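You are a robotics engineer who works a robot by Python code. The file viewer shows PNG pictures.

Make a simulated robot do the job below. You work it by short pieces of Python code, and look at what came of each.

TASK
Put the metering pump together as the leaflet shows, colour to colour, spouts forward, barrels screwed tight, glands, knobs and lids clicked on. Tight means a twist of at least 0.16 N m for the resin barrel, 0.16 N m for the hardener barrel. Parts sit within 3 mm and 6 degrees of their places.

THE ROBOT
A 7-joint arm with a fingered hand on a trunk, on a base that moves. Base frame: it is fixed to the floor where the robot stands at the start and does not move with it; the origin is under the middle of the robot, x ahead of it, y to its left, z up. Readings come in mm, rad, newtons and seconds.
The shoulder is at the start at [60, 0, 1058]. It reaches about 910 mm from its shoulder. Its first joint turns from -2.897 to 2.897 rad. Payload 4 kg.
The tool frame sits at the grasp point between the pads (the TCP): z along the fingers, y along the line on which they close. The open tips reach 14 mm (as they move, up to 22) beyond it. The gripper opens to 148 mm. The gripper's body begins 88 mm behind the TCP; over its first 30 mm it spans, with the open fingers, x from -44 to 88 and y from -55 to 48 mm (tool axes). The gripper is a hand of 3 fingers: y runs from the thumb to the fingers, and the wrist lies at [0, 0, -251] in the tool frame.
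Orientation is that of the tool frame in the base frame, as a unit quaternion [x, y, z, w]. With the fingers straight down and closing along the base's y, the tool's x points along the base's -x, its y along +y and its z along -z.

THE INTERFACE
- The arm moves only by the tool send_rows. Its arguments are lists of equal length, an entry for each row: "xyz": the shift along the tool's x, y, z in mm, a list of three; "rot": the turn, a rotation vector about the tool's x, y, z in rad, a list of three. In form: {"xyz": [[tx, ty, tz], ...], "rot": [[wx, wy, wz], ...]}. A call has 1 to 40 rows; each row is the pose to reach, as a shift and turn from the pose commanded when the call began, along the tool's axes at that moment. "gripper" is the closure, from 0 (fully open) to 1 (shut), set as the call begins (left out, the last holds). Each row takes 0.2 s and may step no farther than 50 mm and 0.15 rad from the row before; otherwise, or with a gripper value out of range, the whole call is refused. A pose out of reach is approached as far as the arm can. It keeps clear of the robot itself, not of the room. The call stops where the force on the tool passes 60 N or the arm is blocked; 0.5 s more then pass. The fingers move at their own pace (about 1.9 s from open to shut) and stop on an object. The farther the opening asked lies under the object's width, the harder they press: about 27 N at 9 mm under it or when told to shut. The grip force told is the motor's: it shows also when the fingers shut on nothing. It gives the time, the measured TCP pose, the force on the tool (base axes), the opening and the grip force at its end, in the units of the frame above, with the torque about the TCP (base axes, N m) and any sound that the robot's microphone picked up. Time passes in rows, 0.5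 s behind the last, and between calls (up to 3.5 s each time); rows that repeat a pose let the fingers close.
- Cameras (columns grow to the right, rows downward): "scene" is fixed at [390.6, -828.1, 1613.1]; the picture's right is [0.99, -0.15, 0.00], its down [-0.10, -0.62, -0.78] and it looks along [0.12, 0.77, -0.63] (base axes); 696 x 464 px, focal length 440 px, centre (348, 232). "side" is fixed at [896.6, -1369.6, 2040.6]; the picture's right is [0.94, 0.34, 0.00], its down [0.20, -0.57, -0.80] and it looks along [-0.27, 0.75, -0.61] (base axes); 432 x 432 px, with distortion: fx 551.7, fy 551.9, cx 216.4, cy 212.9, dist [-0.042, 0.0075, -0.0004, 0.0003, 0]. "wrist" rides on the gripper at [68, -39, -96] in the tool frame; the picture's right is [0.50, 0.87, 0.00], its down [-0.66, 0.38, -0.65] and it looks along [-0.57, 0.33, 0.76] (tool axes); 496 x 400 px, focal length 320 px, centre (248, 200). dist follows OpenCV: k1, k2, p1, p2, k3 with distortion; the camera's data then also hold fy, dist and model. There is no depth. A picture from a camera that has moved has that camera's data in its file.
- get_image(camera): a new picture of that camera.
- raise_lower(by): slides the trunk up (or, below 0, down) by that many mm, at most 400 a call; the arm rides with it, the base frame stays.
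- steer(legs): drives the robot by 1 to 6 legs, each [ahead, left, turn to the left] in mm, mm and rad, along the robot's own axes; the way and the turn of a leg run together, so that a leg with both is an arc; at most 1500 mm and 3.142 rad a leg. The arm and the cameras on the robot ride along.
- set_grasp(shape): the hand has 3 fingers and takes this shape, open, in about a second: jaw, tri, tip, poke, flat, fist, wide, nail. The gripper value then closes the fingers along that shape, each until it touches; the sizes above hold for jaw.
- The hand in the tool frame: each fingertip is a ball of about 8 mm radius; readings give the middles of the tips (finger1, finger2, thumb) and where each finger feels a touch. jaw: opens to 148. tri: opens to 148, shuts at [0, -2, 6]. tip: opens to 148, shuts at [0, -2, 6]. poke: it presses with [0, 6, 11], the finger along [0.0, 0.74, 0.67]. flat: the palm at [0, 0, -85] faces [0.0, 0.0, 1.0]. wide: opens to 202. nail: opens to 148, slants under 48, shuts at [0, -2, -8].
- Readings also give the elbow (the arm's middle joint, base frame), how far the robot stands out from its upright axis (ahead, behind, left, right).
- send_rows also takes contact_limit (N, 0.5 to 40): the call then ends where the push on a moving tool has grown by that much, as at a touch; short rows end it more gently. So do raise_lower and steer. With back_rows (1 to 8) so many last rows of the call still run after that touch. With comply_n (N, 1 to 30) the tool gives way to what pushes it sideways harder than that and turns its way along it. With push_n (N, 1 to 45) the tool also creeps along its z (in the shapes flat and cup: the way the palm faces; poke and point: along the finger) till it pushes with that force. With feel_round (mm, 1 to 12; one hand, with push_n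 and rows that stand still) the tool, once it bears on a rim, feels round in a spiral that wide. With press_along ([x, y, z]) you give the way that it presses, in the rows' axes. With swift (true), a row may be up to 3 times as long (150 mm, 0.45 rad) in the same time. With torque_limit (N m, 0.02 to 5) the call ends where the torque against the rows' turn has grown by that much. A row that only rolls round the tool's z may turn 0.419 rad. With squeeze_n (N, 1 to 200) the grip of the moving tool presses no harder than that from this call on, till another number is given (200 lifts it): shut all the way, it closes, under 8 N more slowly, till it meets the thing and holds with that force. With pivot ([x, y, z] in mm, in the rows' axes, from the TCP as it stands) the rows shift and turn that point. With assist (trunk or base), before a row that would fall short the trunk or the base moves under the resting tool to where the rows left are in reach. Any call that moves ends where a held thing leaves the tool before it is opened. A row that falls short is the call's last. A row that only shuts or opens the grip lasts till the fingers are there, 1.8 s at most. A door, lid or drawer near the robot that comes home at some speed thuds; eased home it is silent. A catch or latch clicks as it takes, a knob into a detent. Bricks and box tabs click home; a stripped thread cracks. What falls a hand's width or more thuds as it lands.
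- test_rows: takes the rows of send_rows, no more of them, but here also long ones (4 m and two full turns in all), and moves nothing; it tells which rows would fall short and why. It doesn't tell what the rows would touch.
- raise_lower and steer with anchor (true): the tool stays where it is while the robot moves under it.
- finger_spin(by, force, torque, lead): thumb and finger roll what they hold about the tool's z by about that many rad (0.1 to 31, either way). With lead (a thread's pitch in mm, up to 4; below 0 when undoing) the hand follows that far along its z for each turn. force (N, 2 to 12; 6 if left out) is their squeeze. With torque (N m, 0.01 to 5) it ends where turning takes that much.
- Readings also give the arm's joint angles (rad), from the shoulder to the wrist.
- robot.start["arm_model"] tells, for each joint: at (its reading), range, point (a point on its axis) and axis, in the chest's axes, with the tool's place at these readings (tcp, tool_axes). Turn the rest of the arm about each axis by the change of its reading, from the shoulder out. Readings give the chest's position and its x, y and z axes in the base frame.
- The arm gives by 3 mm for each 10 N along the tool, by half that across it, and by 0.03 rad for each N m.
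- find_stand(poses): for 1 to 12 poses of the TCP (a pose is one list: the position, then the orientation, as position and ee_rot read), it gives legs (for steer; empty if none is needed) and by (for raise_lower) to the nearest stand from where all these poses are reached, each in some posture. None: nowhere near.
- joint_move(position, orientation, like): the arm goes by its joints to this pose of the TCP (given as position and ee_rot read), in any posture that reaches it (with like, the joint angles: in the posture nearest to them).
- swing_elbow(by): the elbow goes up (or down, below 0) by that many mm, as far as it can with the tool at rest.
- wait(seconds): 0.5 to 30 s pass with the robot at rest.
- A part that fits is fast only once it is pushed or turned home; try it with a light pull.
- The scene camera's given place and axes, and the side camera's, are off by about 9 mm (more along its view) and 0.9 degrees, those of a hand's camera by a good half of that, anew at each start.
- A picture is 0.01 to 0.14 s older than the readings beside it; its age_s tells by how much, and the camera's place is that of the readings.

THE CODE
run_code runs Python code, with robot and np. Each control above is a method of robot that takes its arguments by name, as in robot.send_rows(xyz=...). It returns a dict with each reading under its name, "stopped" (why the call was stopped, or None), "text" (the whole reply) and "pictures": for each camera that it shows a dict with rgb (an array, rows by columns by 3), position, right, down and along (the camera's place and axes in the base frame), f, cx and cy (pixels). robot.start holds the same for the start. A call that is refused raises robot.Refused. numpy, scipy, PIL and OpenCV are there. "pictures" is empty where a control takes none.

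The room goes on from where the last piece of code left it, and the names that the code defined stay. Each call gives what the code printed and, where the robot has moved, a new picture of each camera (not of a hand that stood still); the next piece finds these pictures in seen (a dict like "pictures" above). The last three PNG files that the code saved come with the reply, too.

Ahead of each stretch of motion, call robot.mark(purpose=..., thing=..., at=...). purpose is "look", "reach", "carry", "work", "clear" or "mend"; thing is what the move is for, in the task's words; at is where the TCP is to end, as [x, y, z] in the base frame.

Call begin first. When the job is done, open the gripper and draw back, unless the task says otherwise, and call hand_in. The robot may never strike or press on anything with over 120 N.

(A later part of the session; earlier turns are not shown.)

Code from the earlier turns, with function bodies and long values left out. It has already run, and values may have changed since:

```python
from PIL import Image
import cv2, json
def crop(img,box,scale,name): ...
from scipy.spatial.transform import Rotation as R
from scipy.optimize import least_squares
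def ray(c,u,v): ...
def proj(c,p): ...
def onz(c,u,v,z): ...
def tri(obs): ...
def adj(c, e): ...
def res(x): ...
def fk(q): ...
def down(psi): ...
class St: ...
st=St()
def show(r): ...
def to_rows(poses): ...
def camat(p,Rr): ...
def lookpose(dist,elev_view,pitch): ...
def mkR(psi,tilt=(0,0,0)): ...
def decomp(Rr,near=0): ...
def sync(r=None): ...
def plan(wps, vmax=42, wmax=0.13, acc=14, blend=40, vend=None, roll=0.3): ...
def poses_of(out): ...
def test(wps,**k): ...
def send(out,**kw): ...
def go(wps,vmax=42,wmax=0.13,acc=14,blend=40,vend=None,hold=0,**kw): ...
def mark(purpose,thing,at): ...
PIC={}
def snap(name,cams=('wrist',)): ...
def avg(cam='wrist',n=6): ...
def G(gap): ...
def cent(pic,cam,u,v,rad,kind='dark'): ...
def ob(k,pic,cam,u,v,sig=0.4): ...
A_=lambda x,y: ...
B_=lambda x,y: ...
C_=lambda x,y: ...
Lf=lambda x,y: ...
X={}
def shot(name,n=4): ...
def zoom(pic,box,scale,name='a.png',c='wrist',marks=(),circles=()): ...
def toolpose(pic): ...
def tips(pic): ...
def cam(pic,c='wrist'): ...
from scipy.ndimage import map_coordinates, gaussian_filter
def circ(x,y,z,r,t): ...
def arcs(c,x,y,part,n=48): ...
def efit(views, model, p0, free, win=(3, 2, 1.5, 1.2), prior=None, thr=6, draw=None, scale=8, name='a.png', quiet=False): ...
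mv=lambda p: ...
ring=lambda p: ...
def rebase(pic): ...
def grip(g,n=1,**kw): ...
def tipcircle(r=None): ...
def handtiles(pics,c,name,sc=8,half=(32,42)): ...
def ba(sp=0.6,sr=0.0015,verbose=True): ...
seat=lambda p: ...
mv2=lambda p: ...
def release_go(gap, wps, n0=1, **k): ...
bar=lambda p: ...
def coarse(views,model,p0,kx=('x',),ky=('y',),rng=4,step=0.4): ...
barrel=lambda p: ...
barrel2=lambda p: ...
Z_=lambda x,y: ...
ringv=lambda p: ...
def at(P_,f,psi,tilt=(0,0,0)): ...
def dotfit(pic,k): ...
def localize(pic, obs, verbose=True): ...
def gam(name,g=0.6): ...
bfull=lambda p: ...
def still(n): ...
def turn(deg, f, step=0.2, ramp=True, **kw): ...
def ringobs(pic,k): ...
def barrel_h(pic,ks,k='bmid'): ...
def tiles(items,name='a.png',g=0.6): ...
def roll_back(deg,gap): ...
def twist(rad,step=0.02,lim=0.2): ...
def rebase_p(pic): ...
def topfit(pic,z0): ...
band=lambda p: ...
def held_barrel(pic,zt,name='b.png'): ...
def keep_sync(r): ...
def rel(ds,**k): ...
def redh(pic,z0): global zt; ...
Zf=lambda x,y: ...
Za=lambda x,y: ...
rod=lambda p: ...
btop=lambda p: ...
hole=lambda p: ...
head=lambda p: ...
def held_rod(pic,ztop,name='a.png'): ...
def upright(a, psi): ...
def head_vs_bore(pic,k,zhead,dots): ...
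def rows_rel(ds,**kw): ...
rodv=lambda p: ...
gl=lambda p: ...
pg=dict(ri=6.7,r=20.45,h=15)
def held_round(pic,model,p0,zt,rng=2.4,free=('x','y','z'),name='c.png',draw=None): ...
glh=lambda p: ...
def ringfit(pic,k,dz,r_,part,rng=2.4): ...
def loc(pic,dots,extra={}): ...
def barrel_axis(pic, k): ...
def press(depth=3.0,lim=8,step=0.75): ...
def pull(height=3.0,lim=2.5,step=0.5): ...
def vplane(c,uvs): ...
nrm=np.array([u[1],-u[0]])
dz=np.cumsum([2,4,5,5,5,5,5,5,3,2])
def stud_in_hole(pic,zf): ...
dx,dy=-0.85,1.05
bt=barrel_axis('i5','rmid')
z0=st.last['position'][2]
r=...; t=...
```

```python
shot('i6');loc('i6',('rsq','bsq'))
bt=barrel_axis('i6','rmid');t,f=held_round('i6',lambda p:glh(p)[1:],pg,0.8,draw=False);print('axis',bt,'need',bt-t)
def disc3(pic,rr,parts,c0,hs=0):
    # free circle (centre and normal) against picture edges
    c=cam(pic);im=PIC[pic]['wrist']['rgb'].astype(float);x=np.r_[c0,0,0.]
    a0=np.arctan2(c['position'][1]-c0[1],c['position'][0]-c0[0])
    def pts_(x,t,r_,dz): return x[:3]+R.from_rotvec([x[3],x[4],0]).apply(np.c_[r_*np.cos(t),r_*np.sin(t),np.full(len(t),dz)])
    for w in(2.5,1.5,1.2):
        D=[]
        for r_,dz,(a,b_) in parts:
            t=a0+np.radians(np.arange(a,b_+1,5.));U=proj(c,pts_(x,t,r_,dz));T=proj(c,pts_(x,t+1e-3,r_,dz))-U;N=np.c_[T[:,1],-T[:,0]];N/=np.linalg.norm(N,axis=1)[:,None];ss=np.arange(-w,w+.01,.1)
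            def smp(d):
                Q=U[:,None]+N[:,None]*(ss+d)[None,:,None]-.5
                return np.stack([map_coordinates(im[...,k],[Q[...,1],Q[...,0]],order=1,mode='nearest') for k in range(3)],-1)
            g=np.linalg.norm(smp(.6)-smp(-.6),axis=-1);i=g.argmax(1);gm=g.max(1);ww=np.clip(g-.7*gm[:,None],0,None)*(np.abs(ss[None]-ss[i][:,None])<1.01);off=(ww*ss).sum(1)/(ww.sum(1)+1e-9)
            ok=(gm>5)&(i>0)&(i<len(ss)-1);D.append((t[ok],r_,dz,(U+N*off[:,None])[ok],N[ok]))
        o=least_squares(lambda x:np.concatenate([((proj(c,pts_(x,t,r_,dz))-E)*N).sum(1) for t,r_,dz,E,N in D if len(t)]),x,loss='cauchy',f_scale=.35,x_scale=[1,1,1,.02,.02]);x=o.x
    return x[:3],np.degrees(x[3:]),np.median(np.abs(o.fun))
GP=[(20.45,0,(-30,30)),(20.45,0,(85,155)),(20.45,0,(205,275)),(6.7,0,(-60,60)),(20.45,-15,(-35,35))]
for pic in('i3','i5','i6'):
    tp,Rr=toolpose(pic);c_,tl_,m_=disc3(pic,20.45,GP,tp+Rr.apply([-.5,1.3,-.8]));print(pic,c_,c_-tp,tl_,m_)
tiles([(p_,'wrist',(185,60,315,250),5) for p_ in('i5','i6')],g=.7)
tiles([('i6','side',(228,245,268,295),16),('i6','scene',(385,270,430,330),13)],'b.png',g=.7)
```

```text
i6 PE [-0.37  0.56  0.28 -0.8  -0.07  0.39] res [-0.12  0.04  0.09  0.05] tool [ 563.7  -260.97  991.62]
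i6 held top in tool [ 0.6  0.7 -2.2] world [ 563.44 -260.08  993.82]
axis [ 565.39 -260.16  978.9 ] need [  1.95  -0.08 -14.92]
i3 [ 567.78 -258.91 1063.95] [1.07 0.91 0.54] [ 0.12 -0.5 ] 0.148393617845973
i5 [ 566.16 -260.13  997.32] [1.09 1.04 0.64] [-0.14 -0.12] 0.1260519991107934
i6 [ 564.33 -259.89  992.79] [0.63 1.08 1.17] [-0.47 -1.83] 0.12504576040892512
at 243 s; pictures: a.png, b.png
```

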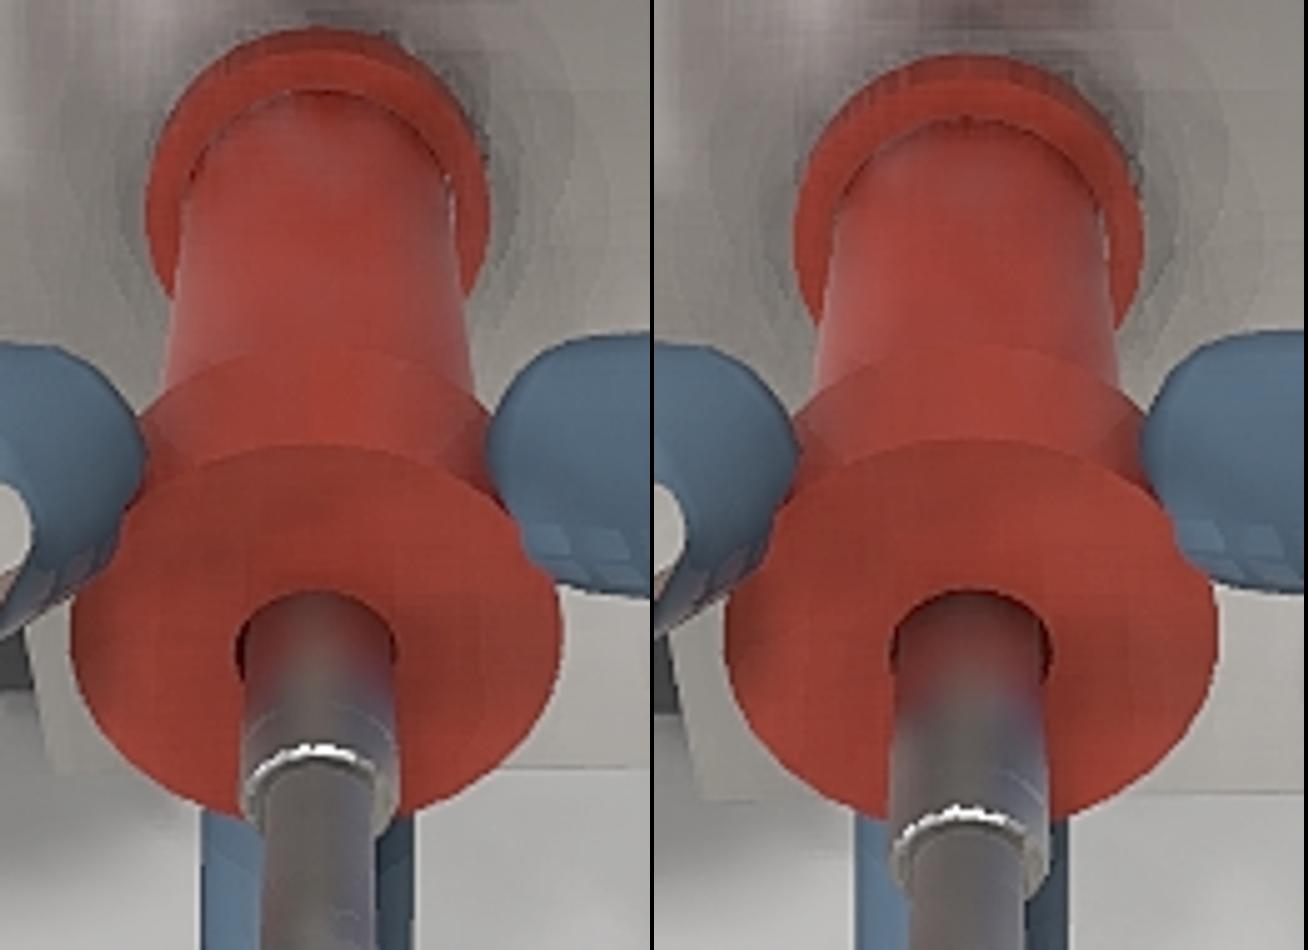

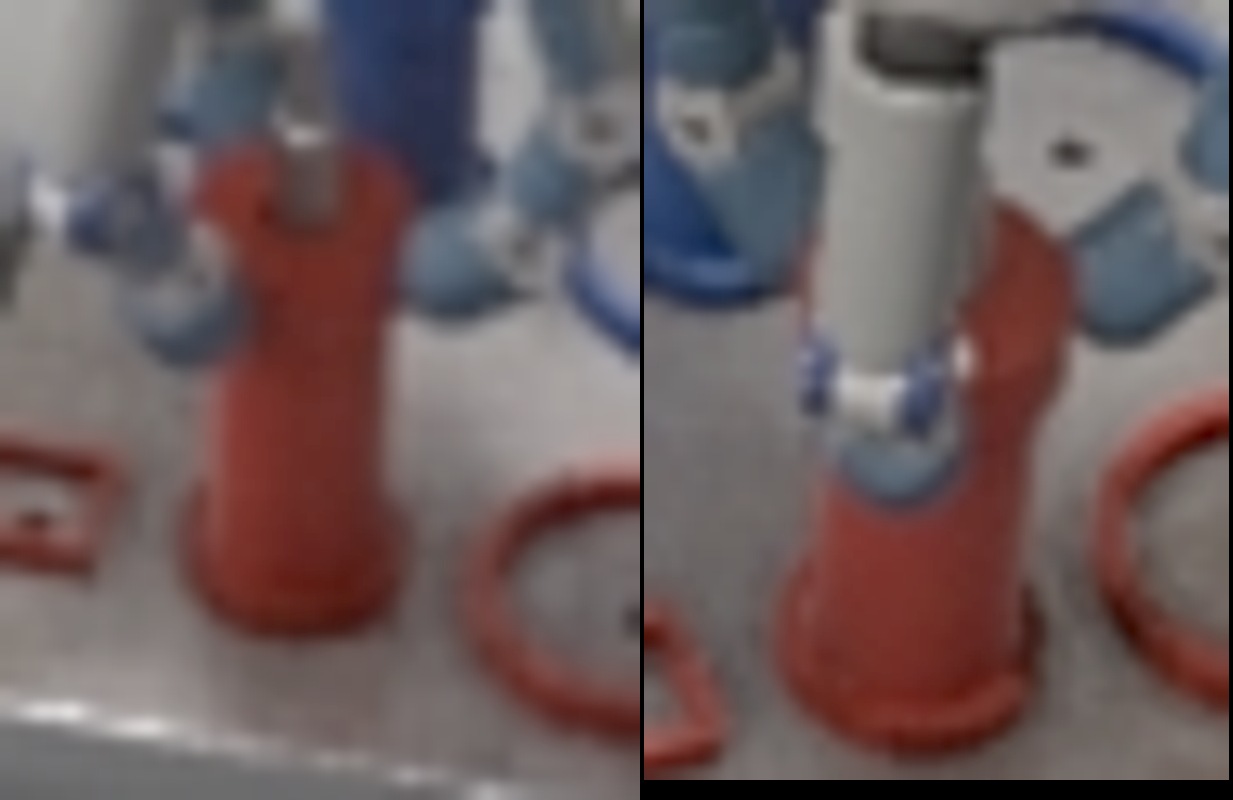

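```python
mark('mend','red gland',[564.5,-261,984])
r=rows_rel([[0.4*min(i+1,4),0,0] for i in range(8)],push_n=4)
print(r.get('heard'))
shot('i7');loc('i7',('rsq','bsq'));bt=barrel_axis('i7','rmid');tp,Rr=toolpose('i7');c_,tl_,m_=disc3('i7',20.45,GP,tp+Rr.apply([-.3,1.2,-1]));print(c_,bt-c_,tl_,m_)
```

```text
t 244.5 stop None pos [565.7, -260.5, 986.5] F [0.2, -0.6, 0.7] T [-0.02, 0.03, 0.02] gap 36.6 ff 19.8
   q [0.534, 0.424, 0.044, 1.62, -0.021, 1.096, -1.62] tips [[21.6, 12.3, 5.5], [-21.1, 12.9, 5.3], [0.3, -24.8, 4.8]]
    {'mean force': [-0.08, -0.08, -0.12], 'touch': [[18.1, 10.0, 4.9], [-17.0, 10.1, 4.8], [0.1, -19.2, 4.8]], "joints allow a turn about the tool's z of": [5.411, -2.094]}
None
i7 PE [-0.49  0.13 -0.72  0.26 -0.36 -0.14] res [-0.05 -0.02  0.03  0.01] tool [ 565.55 -260.62  986.06]
[ 566.11 -259.67  987.14] [-0.71 -0.49 -8.24] [-0.16 -0.57] 0.13581145473553052
at 244 s; pictures: scene, wrist, side
```

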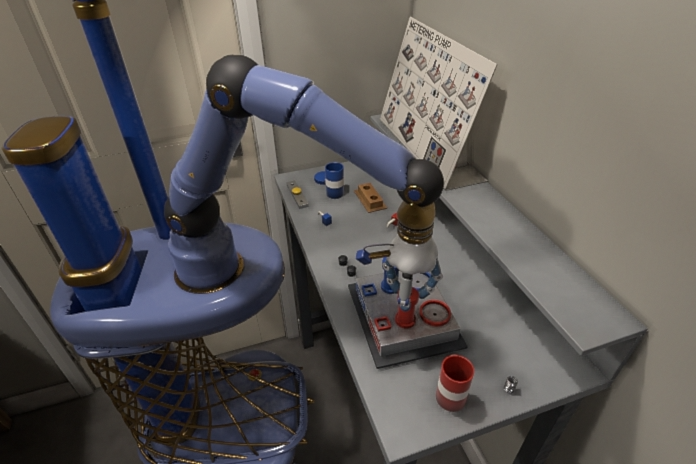

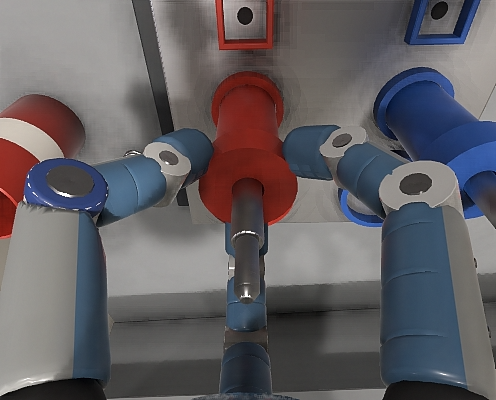

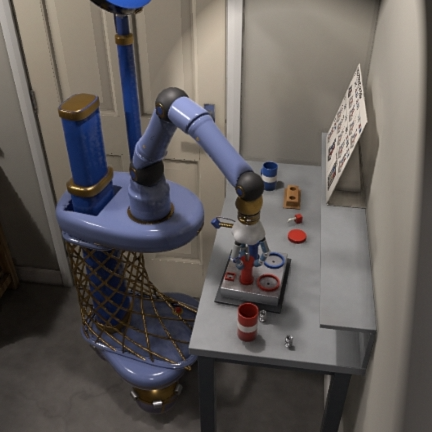

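```python
mark('work','red gland',[565,-261,984])
z0=st.last['position'][2]
r=rows_rel([[-0.2,-0.2,-z] for z in np.cumsum([1,1.5,1.5,1.5,1.5])],contact_limit=9)
print('went',z0-r['position'][2],r.get('heard'))
if r.get('heard')=='snap':
    r=pull(4,3)
    shot('i8');loc('i8',('rsq','bsq'));tp,Rr=toolpose('i8');print(disc3('i8',20.45,GP,tp+Rr.apply([-.3,1.2,-1])))
    tp,Rr=toolpose('h6');print(disc3('h6',20.45,GP,tp+Rr.apply([-.3,0,-.3])))
```

```text
t 246.2 stop stopped in row 5: the force on the tool changed by as much as was asked; the commanded pose now lies on the row's line, as far along as the tool got pos [564.5, -261.2, 984.4] F [-0.6, 0.2, 2.2] T [-0.02, 0.02, 0.0] gap 36.8 ff 19.7
   q [0.536, 0.424, 0.044, 1.621, -0.021, 1.093, -1.621] tips [[21.4, 13.1, 4.9], [-21.1, 12.9, 5.3], [0.3, -24.8, 4.8]]
    {'touch': [[16.1, 10.4, 5.2], [-17.0, 9.3, 5.1], [-1.0, -18.7, 4.4]], "joints allow a turn about the tool's z of": [5.411, -2.094], 'heard': 'snap', 'stopped in row 5': "the force on the tool changed by as much as was asked; the commanded pose now lies on the row's line, as far along as the tool got"}
went 2.1000000000000227 snap
t 248.2 stop stopped in row 7: the force on the tool changed by as much as was asked; the commanded pose now lies on the row's line, as far along as the tool got pos [564.5, -261.2, 984.8] F [-0.9, 0.1, -1.3] T [0.01, 0.04, 0.0] gap 36.5 ff 20.0
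   q [0.536, 0.424, 0.044, 1.621, -0.021, 1.093, -1.621] tips [[21.4, 13.1, 4.9], [-21.1, 12.9, 5.3], [0.3, -24.8, 4.8]]
    {'touch': [[17.4, 10.4, 4.9], [-16.6, 10.5, 5.7], [-0.2, -19.4, 4.7]], "joints allow a turn about the tool's z of": [5.411, -2.094], 'stopped in row 7': "the force on the tool changed by as much as was asked; the commanded pose now lies on the row's line, as far along as the tool got"}
  pull went 0.4
i8 PE [ 0.42  0.01 -0.35  0.07  0.1   1.27] res [-0.01 -0.05  0.03  0.06] tool [ 565.   -261.18  984.99]
(array([ 565.87, -260.08,  985.89]), array([-0.11, -0.14]), np.float64(0.1347898922925587))
(array([ 554.37, -165.03,  985.51]), array([-0.23, -0.48]), np.float64(0.10521862582577363))
at 248 s; pictures: scene, wrist, side
```

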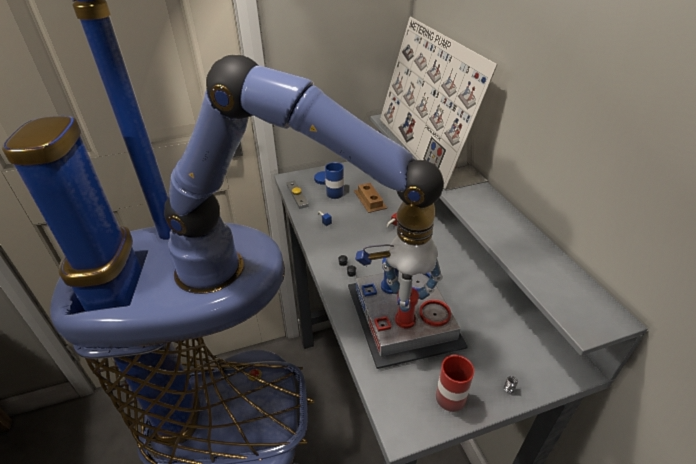

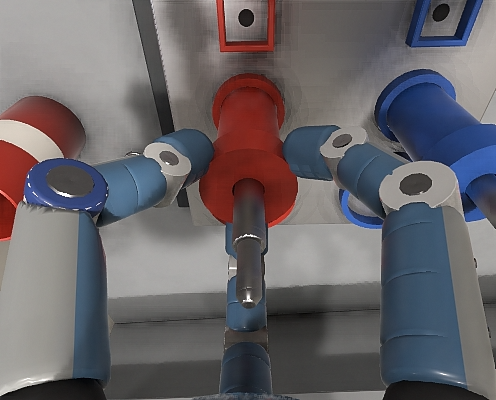

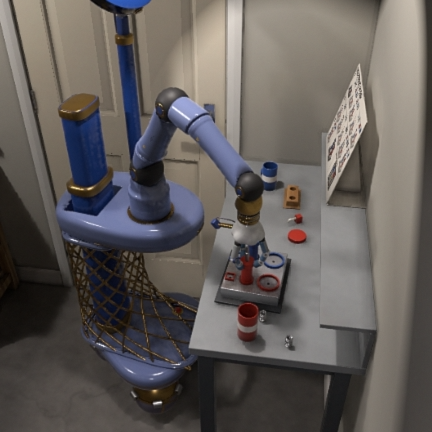

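```python
def otiles(pics,circles,name='a.png',size=380,pad=10,g=.8,c='wrist',cols=4):
    T=[]
    for pic in pics:
        pic,cc=(pic,c) if isinstance(pic,str) else pic
        cm=cam(pic,cc);t=np.linspace(0,2*np.pi,33)[:-1];U=np.concatenate([proj(cm,circ(*m,t)) for m in circles])
        ctr=(U.min(0)+U.max(0))/2;h=int(np.ceil((U.max(0)-U.min(0)).max()/2+pad));lo=np.round(ctr).astype(int)-h;sc=size/(2*h)
        im=np.array(Image.fromarray(PIC[pic][cc]['rgb']).crop((*lo,*(lo+2*h))).resize((size,size),Image.BICUBIC));im=(255*(im/255.)**g).astype(np.uint8)
        for u in (U-lo)*sc: cv2.circle(im,(int(u[0]),int(u[1])),1,(0,255,0),-1)
        cv2.putText(im,f'{pic} {lo[0]},{lo[1]} x{sc:.2f}',(3,14),0,.5,(255,255,0),1);T.append(im)
    while len(T)%cols and len(T)>cols: T.append(T[0]*0)
    Image.fromarray(np.concatenate([np.concatenate(T[i:i+cols],1) for i in range(0,len(T),cols)],0)).save(name)
s1,s2=X['spring1'],X['spring2'];print(s1,s2,X['rtank'])
otiles(['c3','c4','f3','f5','g3','d2','s1','i3'],[(s1[0],s1[1],890,9),(s1[0],s1[1],860,9)])
otiles(['c3','c4','g3','h3','h4','h5','d8',('start','scene')],[(s2[0],s2[1],890,9),(s2[0],s2[1],860,9)],'b.png')
t_=X['rtank'];otiles(['f3','i3','d1','s1'],[(t_[0],t_[1],955,27),(t_[0],t_[1],860,27)],'c.png')
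```

```text
[ 642.13 -347.1   890.65] [ 732.95 -404.1   886.18] [ 618.57 -412.01  955.51]
at 248 s; pictures: a.png, b.png, c.png
```

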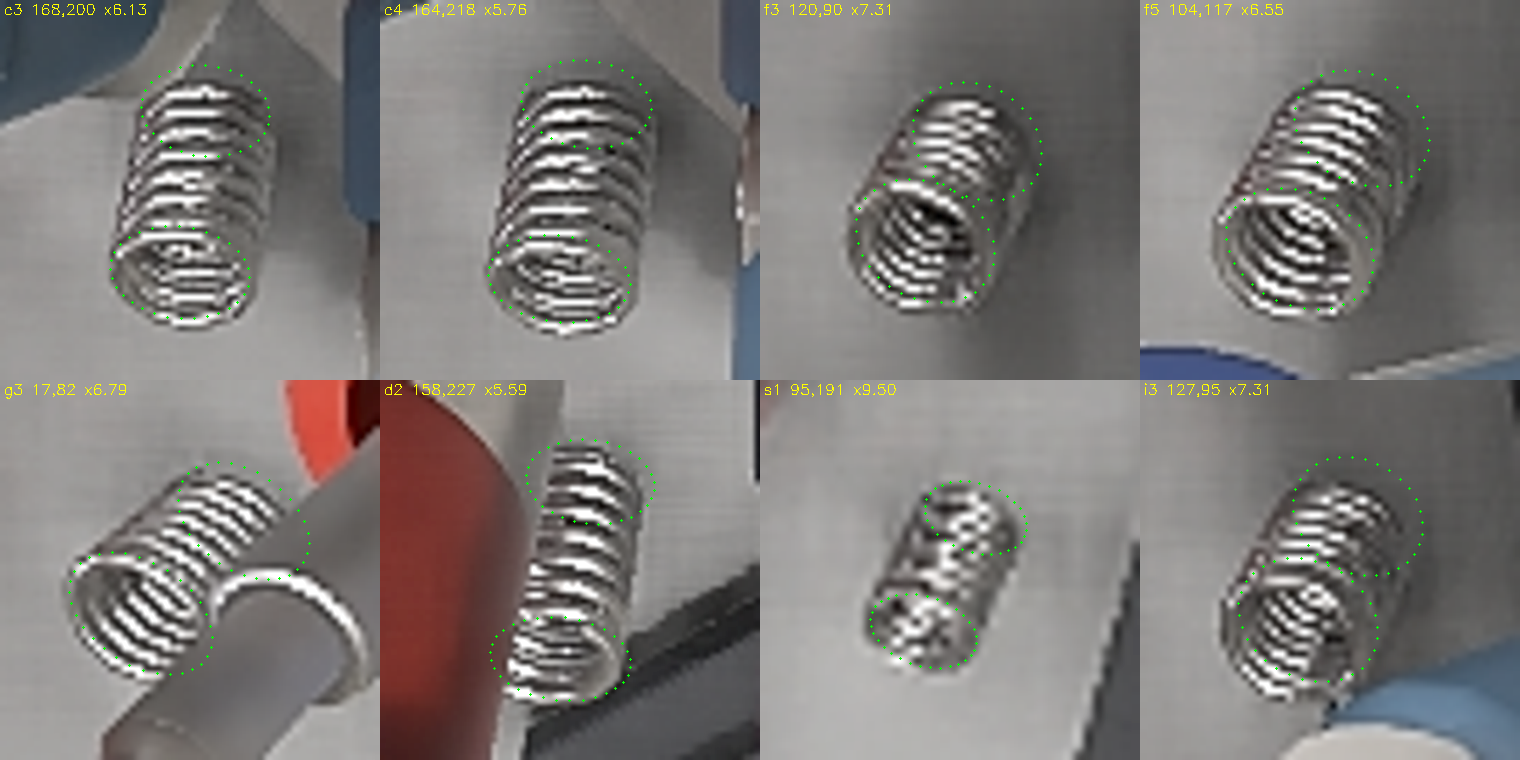

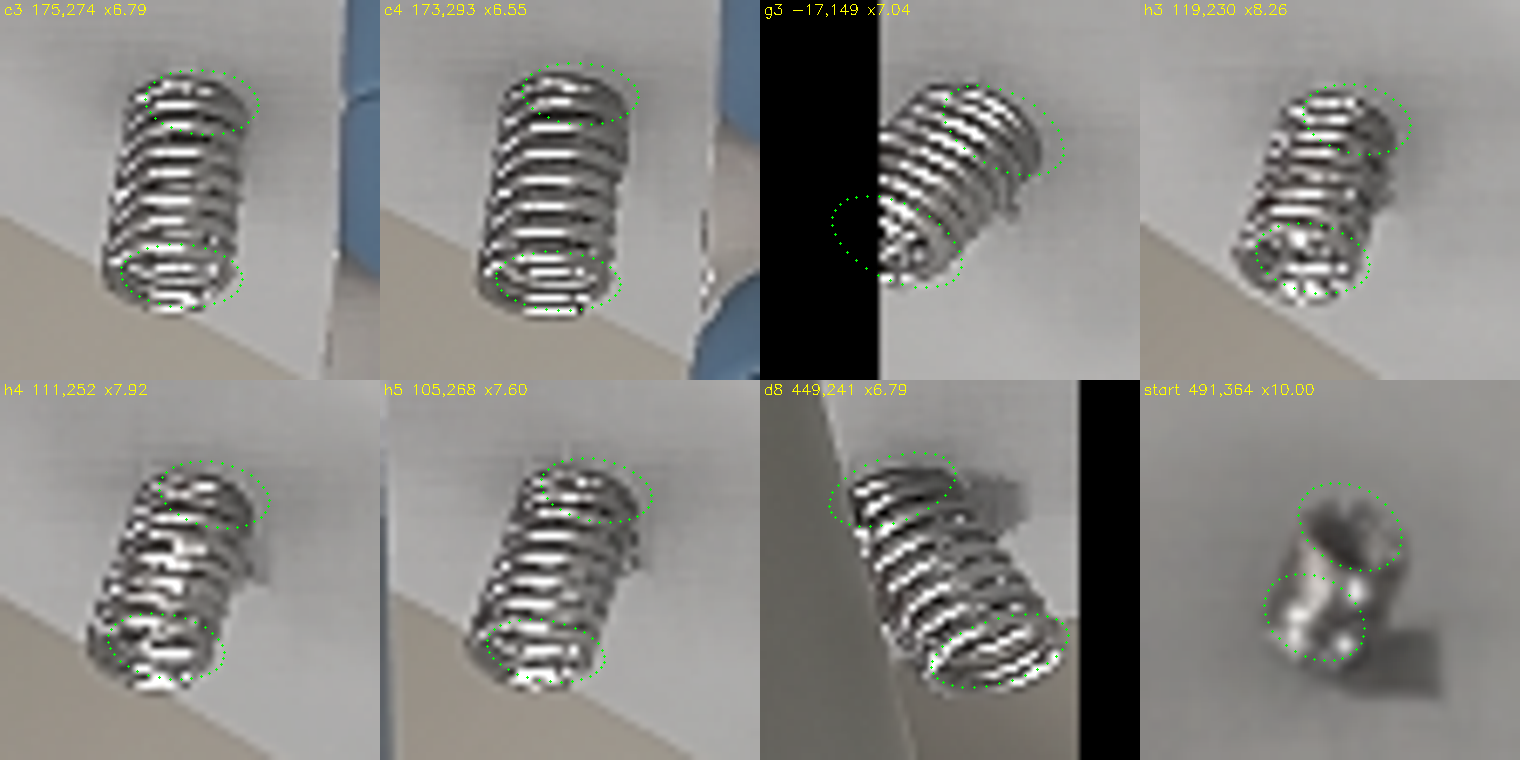

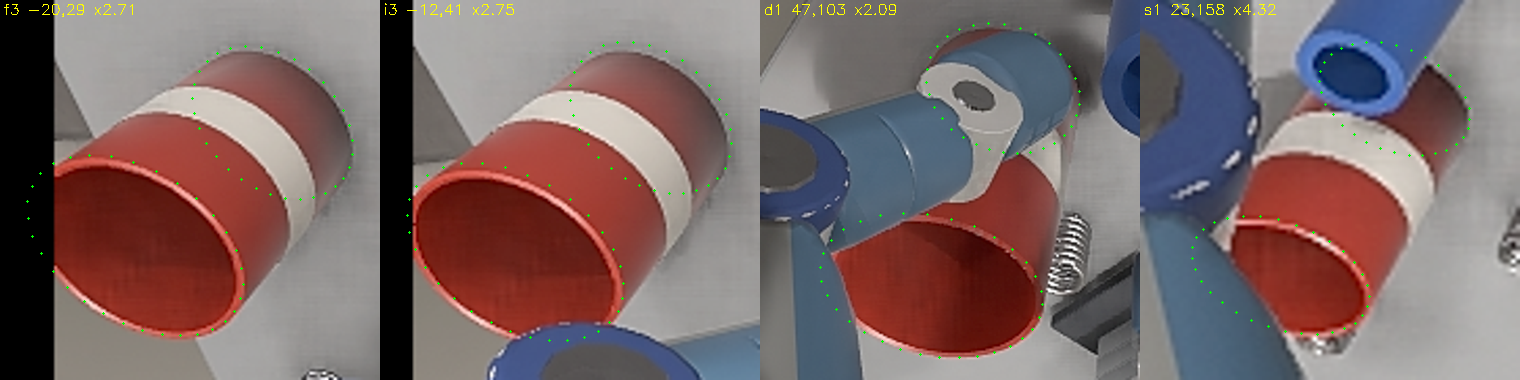

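```python
p=st.p.copy();s1=np.array([643.3,-347.7,890]);s2=np.array([731.8,-406.5,890])
mark('clear','red gland',[p[0],p[1],1075])
r=grip(G(52));sync()
r=go([([p[0],p[1],1075],)],acc=16)
mark('reach','spring',[s2[0],s2[1],890])
r=robot.steer(legs=[[26,-127,0]]);st.last=r;show(r);print(r['chest position'],r['robot x, y, heading'],r['stands out']);sync()
shot('j0')
wp=[([s2[0]-14,s2[1]+2,1040],42,(0,0,0)),([s2[0],s2[1],1000],42),([s2[0],s2[1],925],42)]
test(wp,blend=[30,20],vend=5);
```

```text
t 249.4 stop None pos [564.6, -261.2, 984.9] F [-0.9, 1.2, 0.8] T [0.02, -0.02, -0.01] gap 52.3 ff 0.0
   q [0.536, 0.424, 0.044, 1.621, -0.021, 1.093, -1.621] tips [[29.3, 17.4, 6.3], [-28.4, 17.2, 5.7], [-0.3, -32.6, 5.1]]
    {'mean force': [0.01, 0.09, -0.01], "joints allow a turn about the tool's z of": [5.411, -2.094]}
t 250.6 stop None pos [565.0, -259.9, 1073.2] F [-0.1, 0.3, -0.7] T [-0.01, -0.01, 0.01] gap 52.6 ff 0.1
   q [0.536, 0.36, 0.047, 1.435, -0.017, 1.344, -1.623] tips [[29.3, 17.4, 6.3], [-28.4, 17.2, 5.7], [-0.3, -32.6, 5.1]]
    {"joints allow a turn about the tool's z of": [4.887, -1.396]}
t 252.1 stop None pos [592.5, -386.5, 1075.6] F [-0.2, 0.5, 0.1] T [0.0, 0.01, 0.02] gap 52.6 ff 0.1
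   q [0.536, 0.36, 0.047, 1.431, -0.017, 1.346, -1.623] tips [[29.3, 17.4, 6.3], [-28.4, 17.2, 5.7], [-0.3, -32.6, 5.1]]
[113.0, -159.0, 1059.1] [115.7, -158.2, 0.004] [551.0, 342.0, 320.0, 299.0]
15 every row is in reach
fingertips at the last pose, as now bent (base frame): [[699.0, -413.0, 918.0], [742.0, -375.0, 918.0], [754.0, -431.0, 919.0]]
at 252 s; pictures: scene, wrist, side
```

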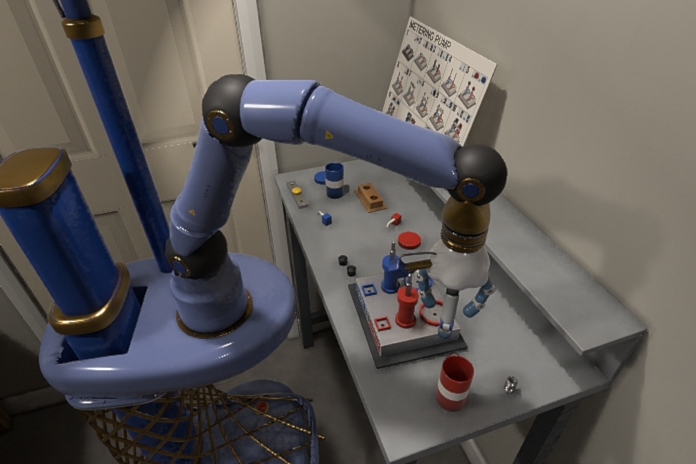

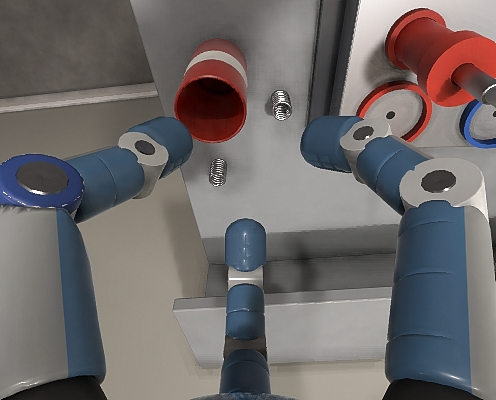

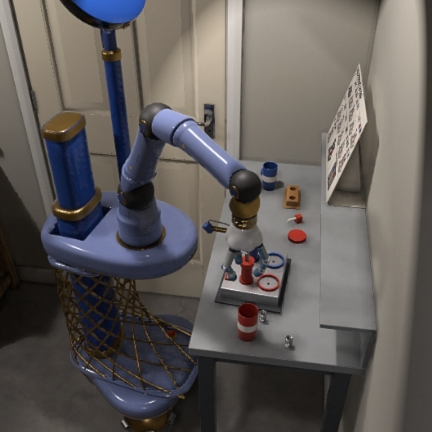

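```python
sh=onz(cam('j0'),175,299,1005);print(sh,nrm@sh[:2]-nrm@s2[:2])
st.psi-=0.2;st.R=mkR(st.psi,st.tilt)
r=go(wp,blend=[30,20],vend=5,gripper=G(34),wmax=0.145)
shot('j1');tp,Rr=toolpose('j1');print(tp,decomp(Rr))
otiles(['j1','j0'],[(s2[0],s2[1],890,9.7),(s2[0],s2[1],890,7.6),(s2[0],s2[1],860,9.7)],size=700,pad=8)
```

```text
[ 794.25 -437.73 1005.  ] 54.794944640393965
t 255.3 stop None pos [731.4, -404.0, 925.2] F [0.2, 0.3, -0.1] T [-0.01, 0.01, 0.0] gap 33.2 ff 0.1
   q [0.529, 0.935, 0.248, 0.934, -0.208, 1.297, -2.63] tips [[21.8, 13.3, 5.3], [-20.9, 11.8, 5.4], [-0.4, -25.4, 5.7]]
    {"joints allow a turn about the tool's z of": [6.109, -0.524]}
[ 731.73 -405.04  925.24] (np.float64(42.467790139346704), array([0.  , 0.01, 0.  ]))
at 255 s; pictures: scene, wrist, side, a.png
```

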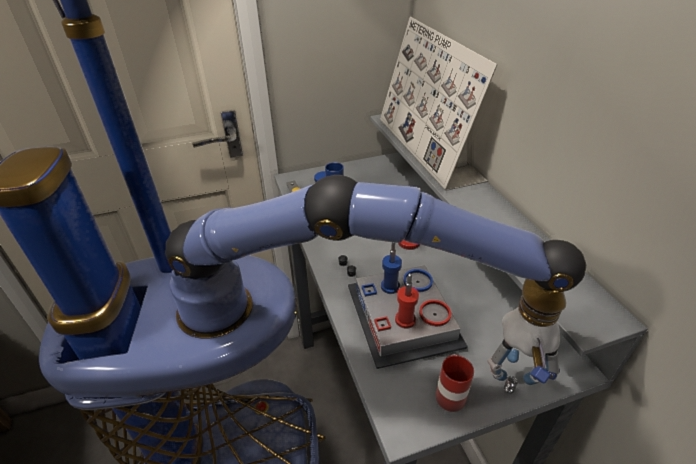

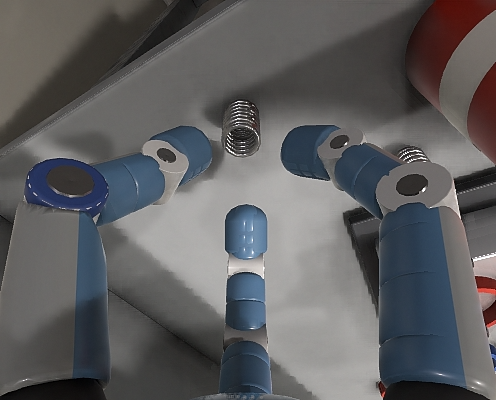

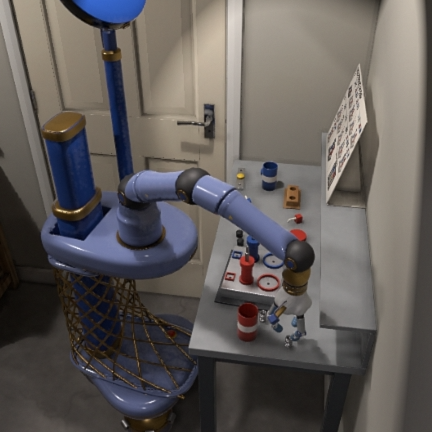

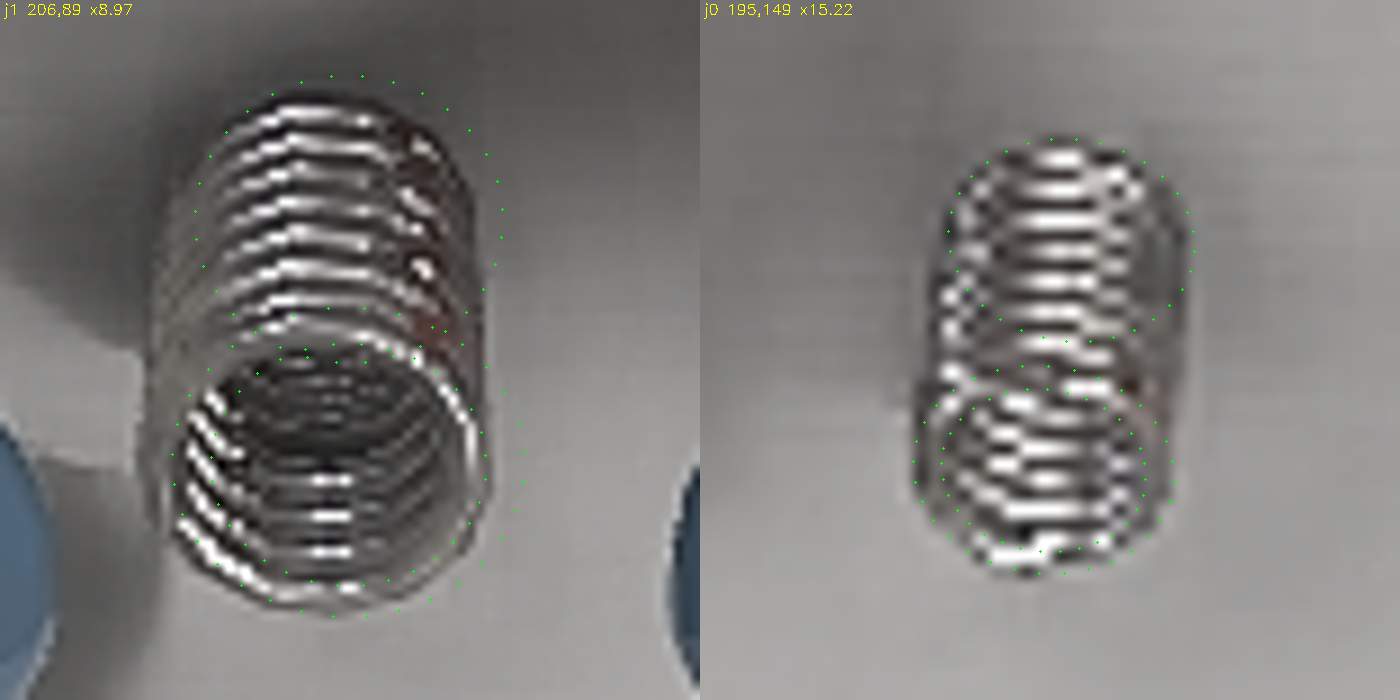

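```python
rebase_p('j1')
r=rel([[2.0,-1.75,-18],[2.0,-1.75,-36.7]],vmax=14,acc=7,vend=3,blend=6,gripper=G(31))
r=grip(1.0,squeeze_n=7)
shot('j2');t2=(toolpose('j2')[0]+r['position'])/2;print(t2)
ok=12<r['finger_gap']<21 and all(t is not None for t in r.get('touch',[None]))
if ok:
    b=X['bmid'];st.p=t2.copy();p=t2;zs=t2[2]-860
    mark('carry','spring',[b[0],b[1],985.3+zs])
    r=go([([p[0],p[1],940],),([p[0]-20,p[1]+15,1060],35),([b[0]+55,b[1]-50,1090],-5),([b[0],b[1],1090],-20),([b[0],b[1],1037+zs+6],)],blend=[20,50,40,12],vend=3,wmax=.145)
    shot('j3');loc('j3',('rsq','bsq','rbig'));tp,Rr=toolpose('j3');print(tp)
    zoom('j3',(195,70,300,225),7,circles=[(b[0],b[1],985.3,20.45),(b[0],b[1],1014.7,6),(b[0],b[1],1036.8,2.2),(tp[0],tp[1],tp[2]-zs,9.7),(tp[0],tp[1],tp[2]-zs+30,9.7)]);gam('a.png',.8)
    zoom('j3',(375,215,415,285),14,'b.png','scene',circles=[(b[0],b[1],985.3,20.45),(b[0],b[1],1036.8,2.2),(tp[0],tp[1],tp[2]-zs,9.7)]);gam('b.png',.8)
```

```text
t 256.8 stop None pos [733.3, -407.0, 887.7] F [-0.7, 0.6, 0.3] T [0.0, 0.01, -0.02] gap 30.7 ff 0.1
   q [0.531, 0.984, 0.244, 0.956, -0.216, 1.227, -2.627] tips [[19.8, 11.4, 6.6], [-19.5, 11.2, 6.4], [0.4, -22.8, 6.5]]
    {"joints allow a turn about the tool's z of": [6.109, -0.524]}
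t 258.1 stop None pos [733.8, -407.0, 887.5] F [-1.0, 0.0, 0.1] T [-0.04, -0.02, 0.0] gap 17.3 ff 7.3
   q [0.531, 0.986, 0.244, 0.953, -0.216, 1.229, -2.627] tips [[13.1, 6.3, 6.2], [-12.9, 6.4, 6.0], [0.1, -15.9, 5.7]]
    {'mean force': [0.11, -0.02, 0.08], 'touch': [[7.7, 4.5, 6.2], [-8.3, 4.5, 6.3], [0.1, -10.8, 5.9]], "joints allow a turn about the tool's z of": [6.109, -0.524]}
[ 733.79 -407.65  887.39]
t 261.4 stop None pos [553.6, -163.8, 1072.0] F [0.1, 0.0, -0.6] T [0.02, 0.06, -0.01] gap 17.4 ff 6.7
   q [0.232, 0.079, 0.229, 1.824, -0.019, 1.243, -1.22] tips [[13.0, 6.9, 4.7], [-12.9, 6.4, 6.0], [0.1, -16.4, 5.1]]
    {'touch': [[8.4, 4.0, 4.1], [-7.5, 4.1, 5.8], [0.1, -11.1, 4.9]], "joints allow a turn about the tool's z of": [4.189, -1.745]}
j3 PE [-0.45 -0.52 -0.62  1.59 -1.06  0.44] res [-0.03 -0.07] tool [ 553.41 -163.79 1071.39]
[ 553.41 -163.79 1071.39]
at 261 s; pictures: scene, wrist, side, a.png, b.png
```

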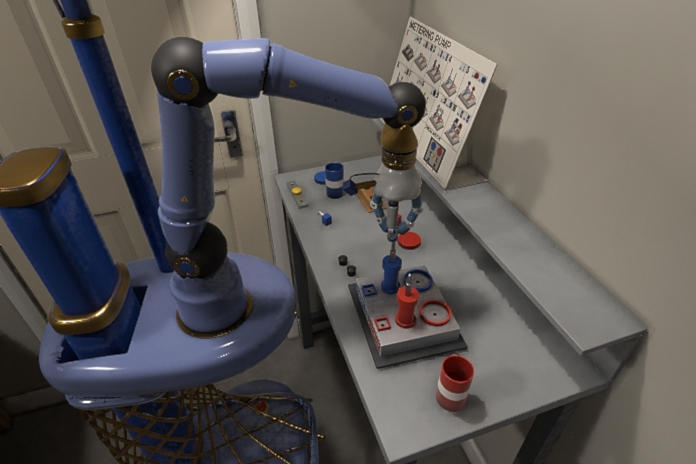

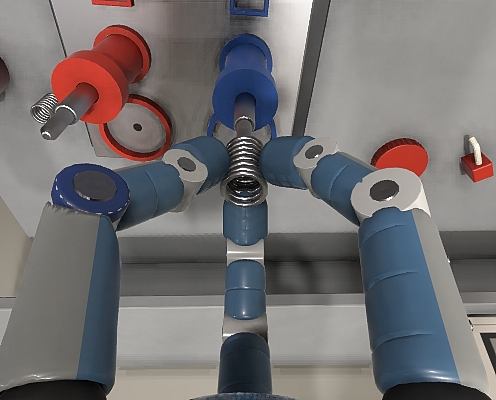

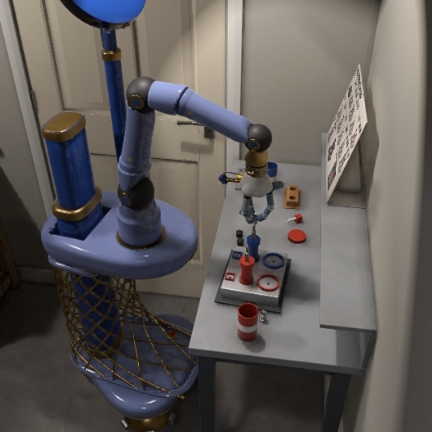

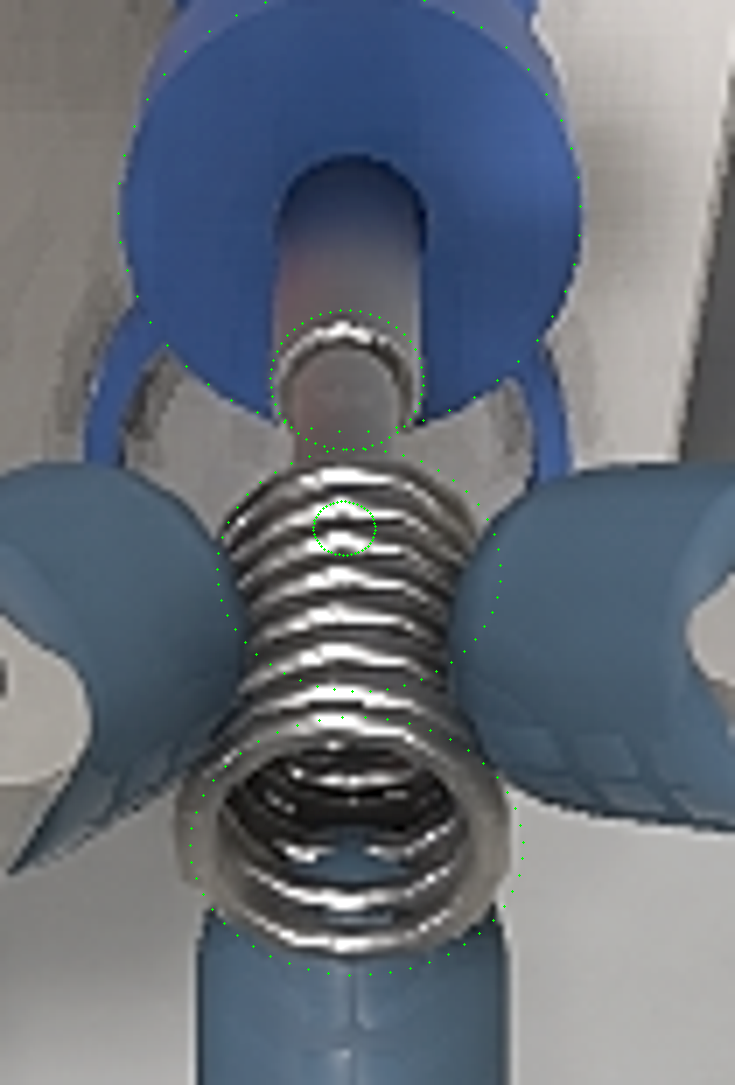

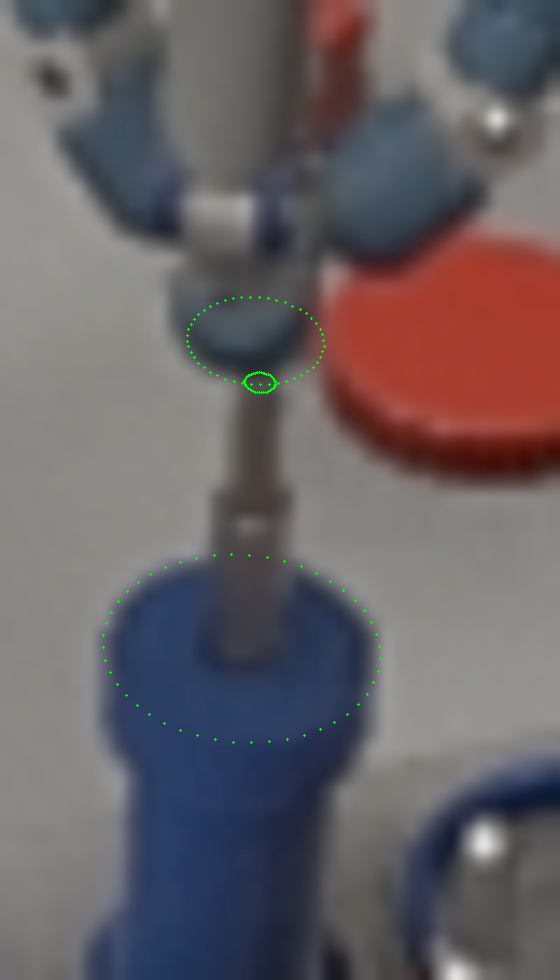

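```python
z0=st.last['position'][2]
dz=np.cumsum([2,4,5,5,5,5,3.5,3.5,5,5,5,4,3,2,2,1.5,1.5])
r=rows_rel([[1.1,-0.3,-z] for z in dz],contact_limit=2)
print('went',z0-r['position'][2],'foot',r['position'][2]-zs)
shot('j4');zoom('j4',(195,90,300,260),5)
```

```text
t 265.4 stop stopped in row 17: the force on the tool changed by as much as was asked; the commanded pose now lies on the row's line, as far along as the tool got pos [555.1, -164.9, 1012.1] F [-0.7, -0.2, 1.5] T [-0.02, -0.02, 0.0] gap 16.6 ff 7.2
   q [0.227, 0.134, 0.225, 1.944, -0.035, 1.065, -1.21] tips [[13.4, 6.8, 6.0], [-11.6, 6.5, 6.4], [0.5, -16.2, 6.3]]
    {'touch': [[8.4, 5.5, 5.9], [-8.2, 4.1, 6.4], [0.2, -11.3, 4.2]], "joints allow a turn about the tool's z of": [4.189, -1.745], 'stopped in row 17': "the force on the tool changed by as much as was asked; the commanded pose now lies on the row's line, as far along as the tool got"}
went 59.89999999999998 foot 984.7126140785211
at 265 s; pictures: scene, wrist, side, a.png
```

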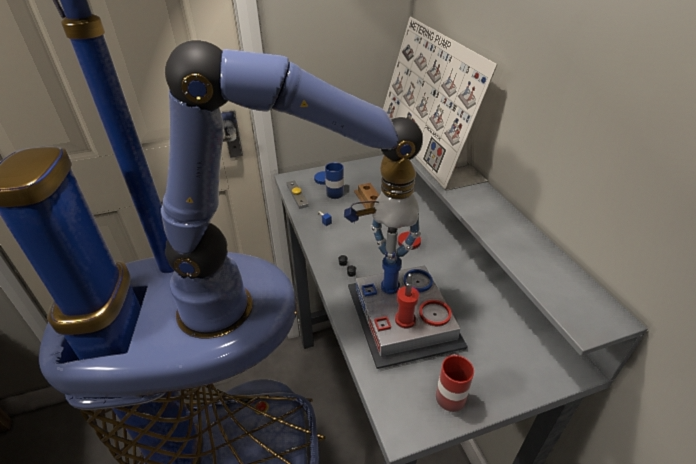

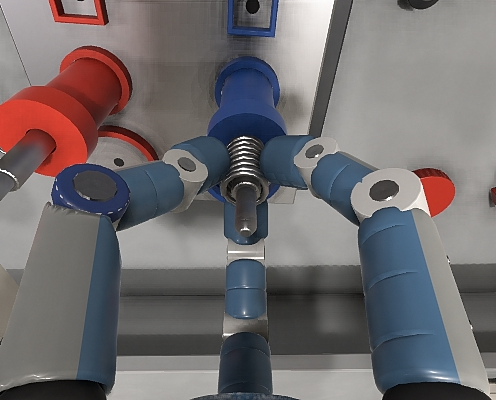

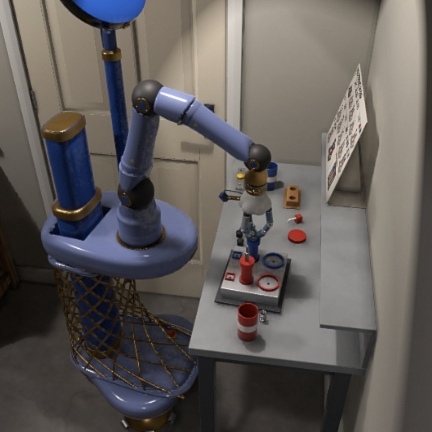

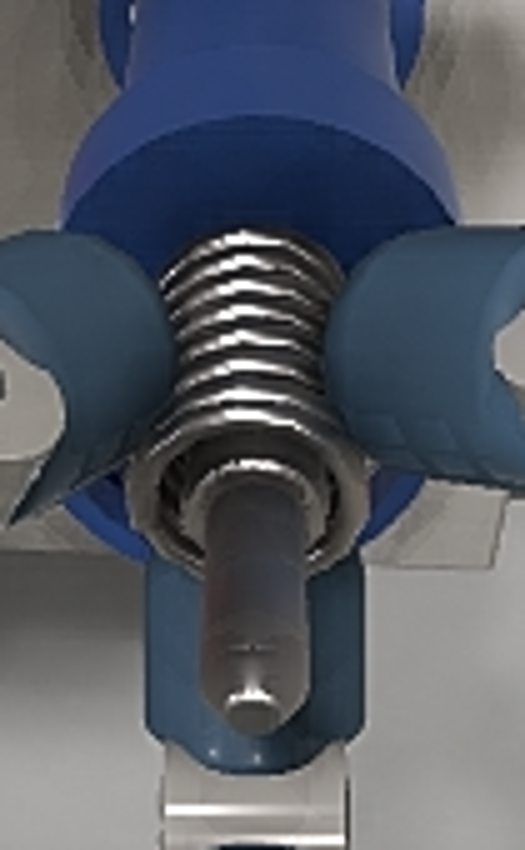

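```python
p=st.p.copy();mark('clear','spring',[p[0],p[1],1072])
r=grip(G(32));sync();st.psi-=0.2;st.R=mkR(st.psi,st.tilt)
mark('reach','spring',[s1[0],s1[1],888])
r=go([([p[0],p[1],1080],-20,(0,0,0)),([s1[0],s1[1],1075],40),([s1[0],s1[1],950],40)],blend=[14,30],vend=5,wmax=.145)
shot('k1');tp,Rr=toolpose('k1');print(tp,decomp(Rr))
otiles(['k1','j0'],[(s1[0],s1[1],890,9.7),(s1[0],s1[1],890,7.3),(s1[0],s1[1],860,9.7)],size=700,pad=8)
```

```text
t 266.7 stop None pos [553.6, -165.5, 1011.8] F [0.5, 0.2, 0.3] T [-0.01, -0.02, 0.02] gap 30.7 ff 0.1
   q [0.229, 0.134, 0.223, 1.946, -0.035, 1.065, -1.213] tips [[19.4, 12.2, 6.3], [-20.4, 11.8, 6.3], [-0.2, -23.6, 5.6]]
    {'mean force': [-0.11, -0.06, 0.5], "joints allow a turn about the tool's z of": [4.189, -1.745]}
t 270.1 stop None pos [643.1, -347.1, 948.3] F [0.0, -0.6, 0.0] T [0.02, 0.01, 0.01] gap 30.0 ff 0.1
   q [0.529, 0.56, 0.206, 1.527, -0.124, 1.068, -2.567] tips [[20.9, 11.4, 5.6], [-20.4, 11.8, 6.3], [-0.2, -23.6, 5.6]]
    {"joints allow a turn about the tool's z of": [6.283, -1.047]}
[ 644.88 -347.13  950.36] (np.float64(40.3316035941296), array([0., 0., 0.]))
at 270 s; pictures: scene, wrist, side, a.png
```

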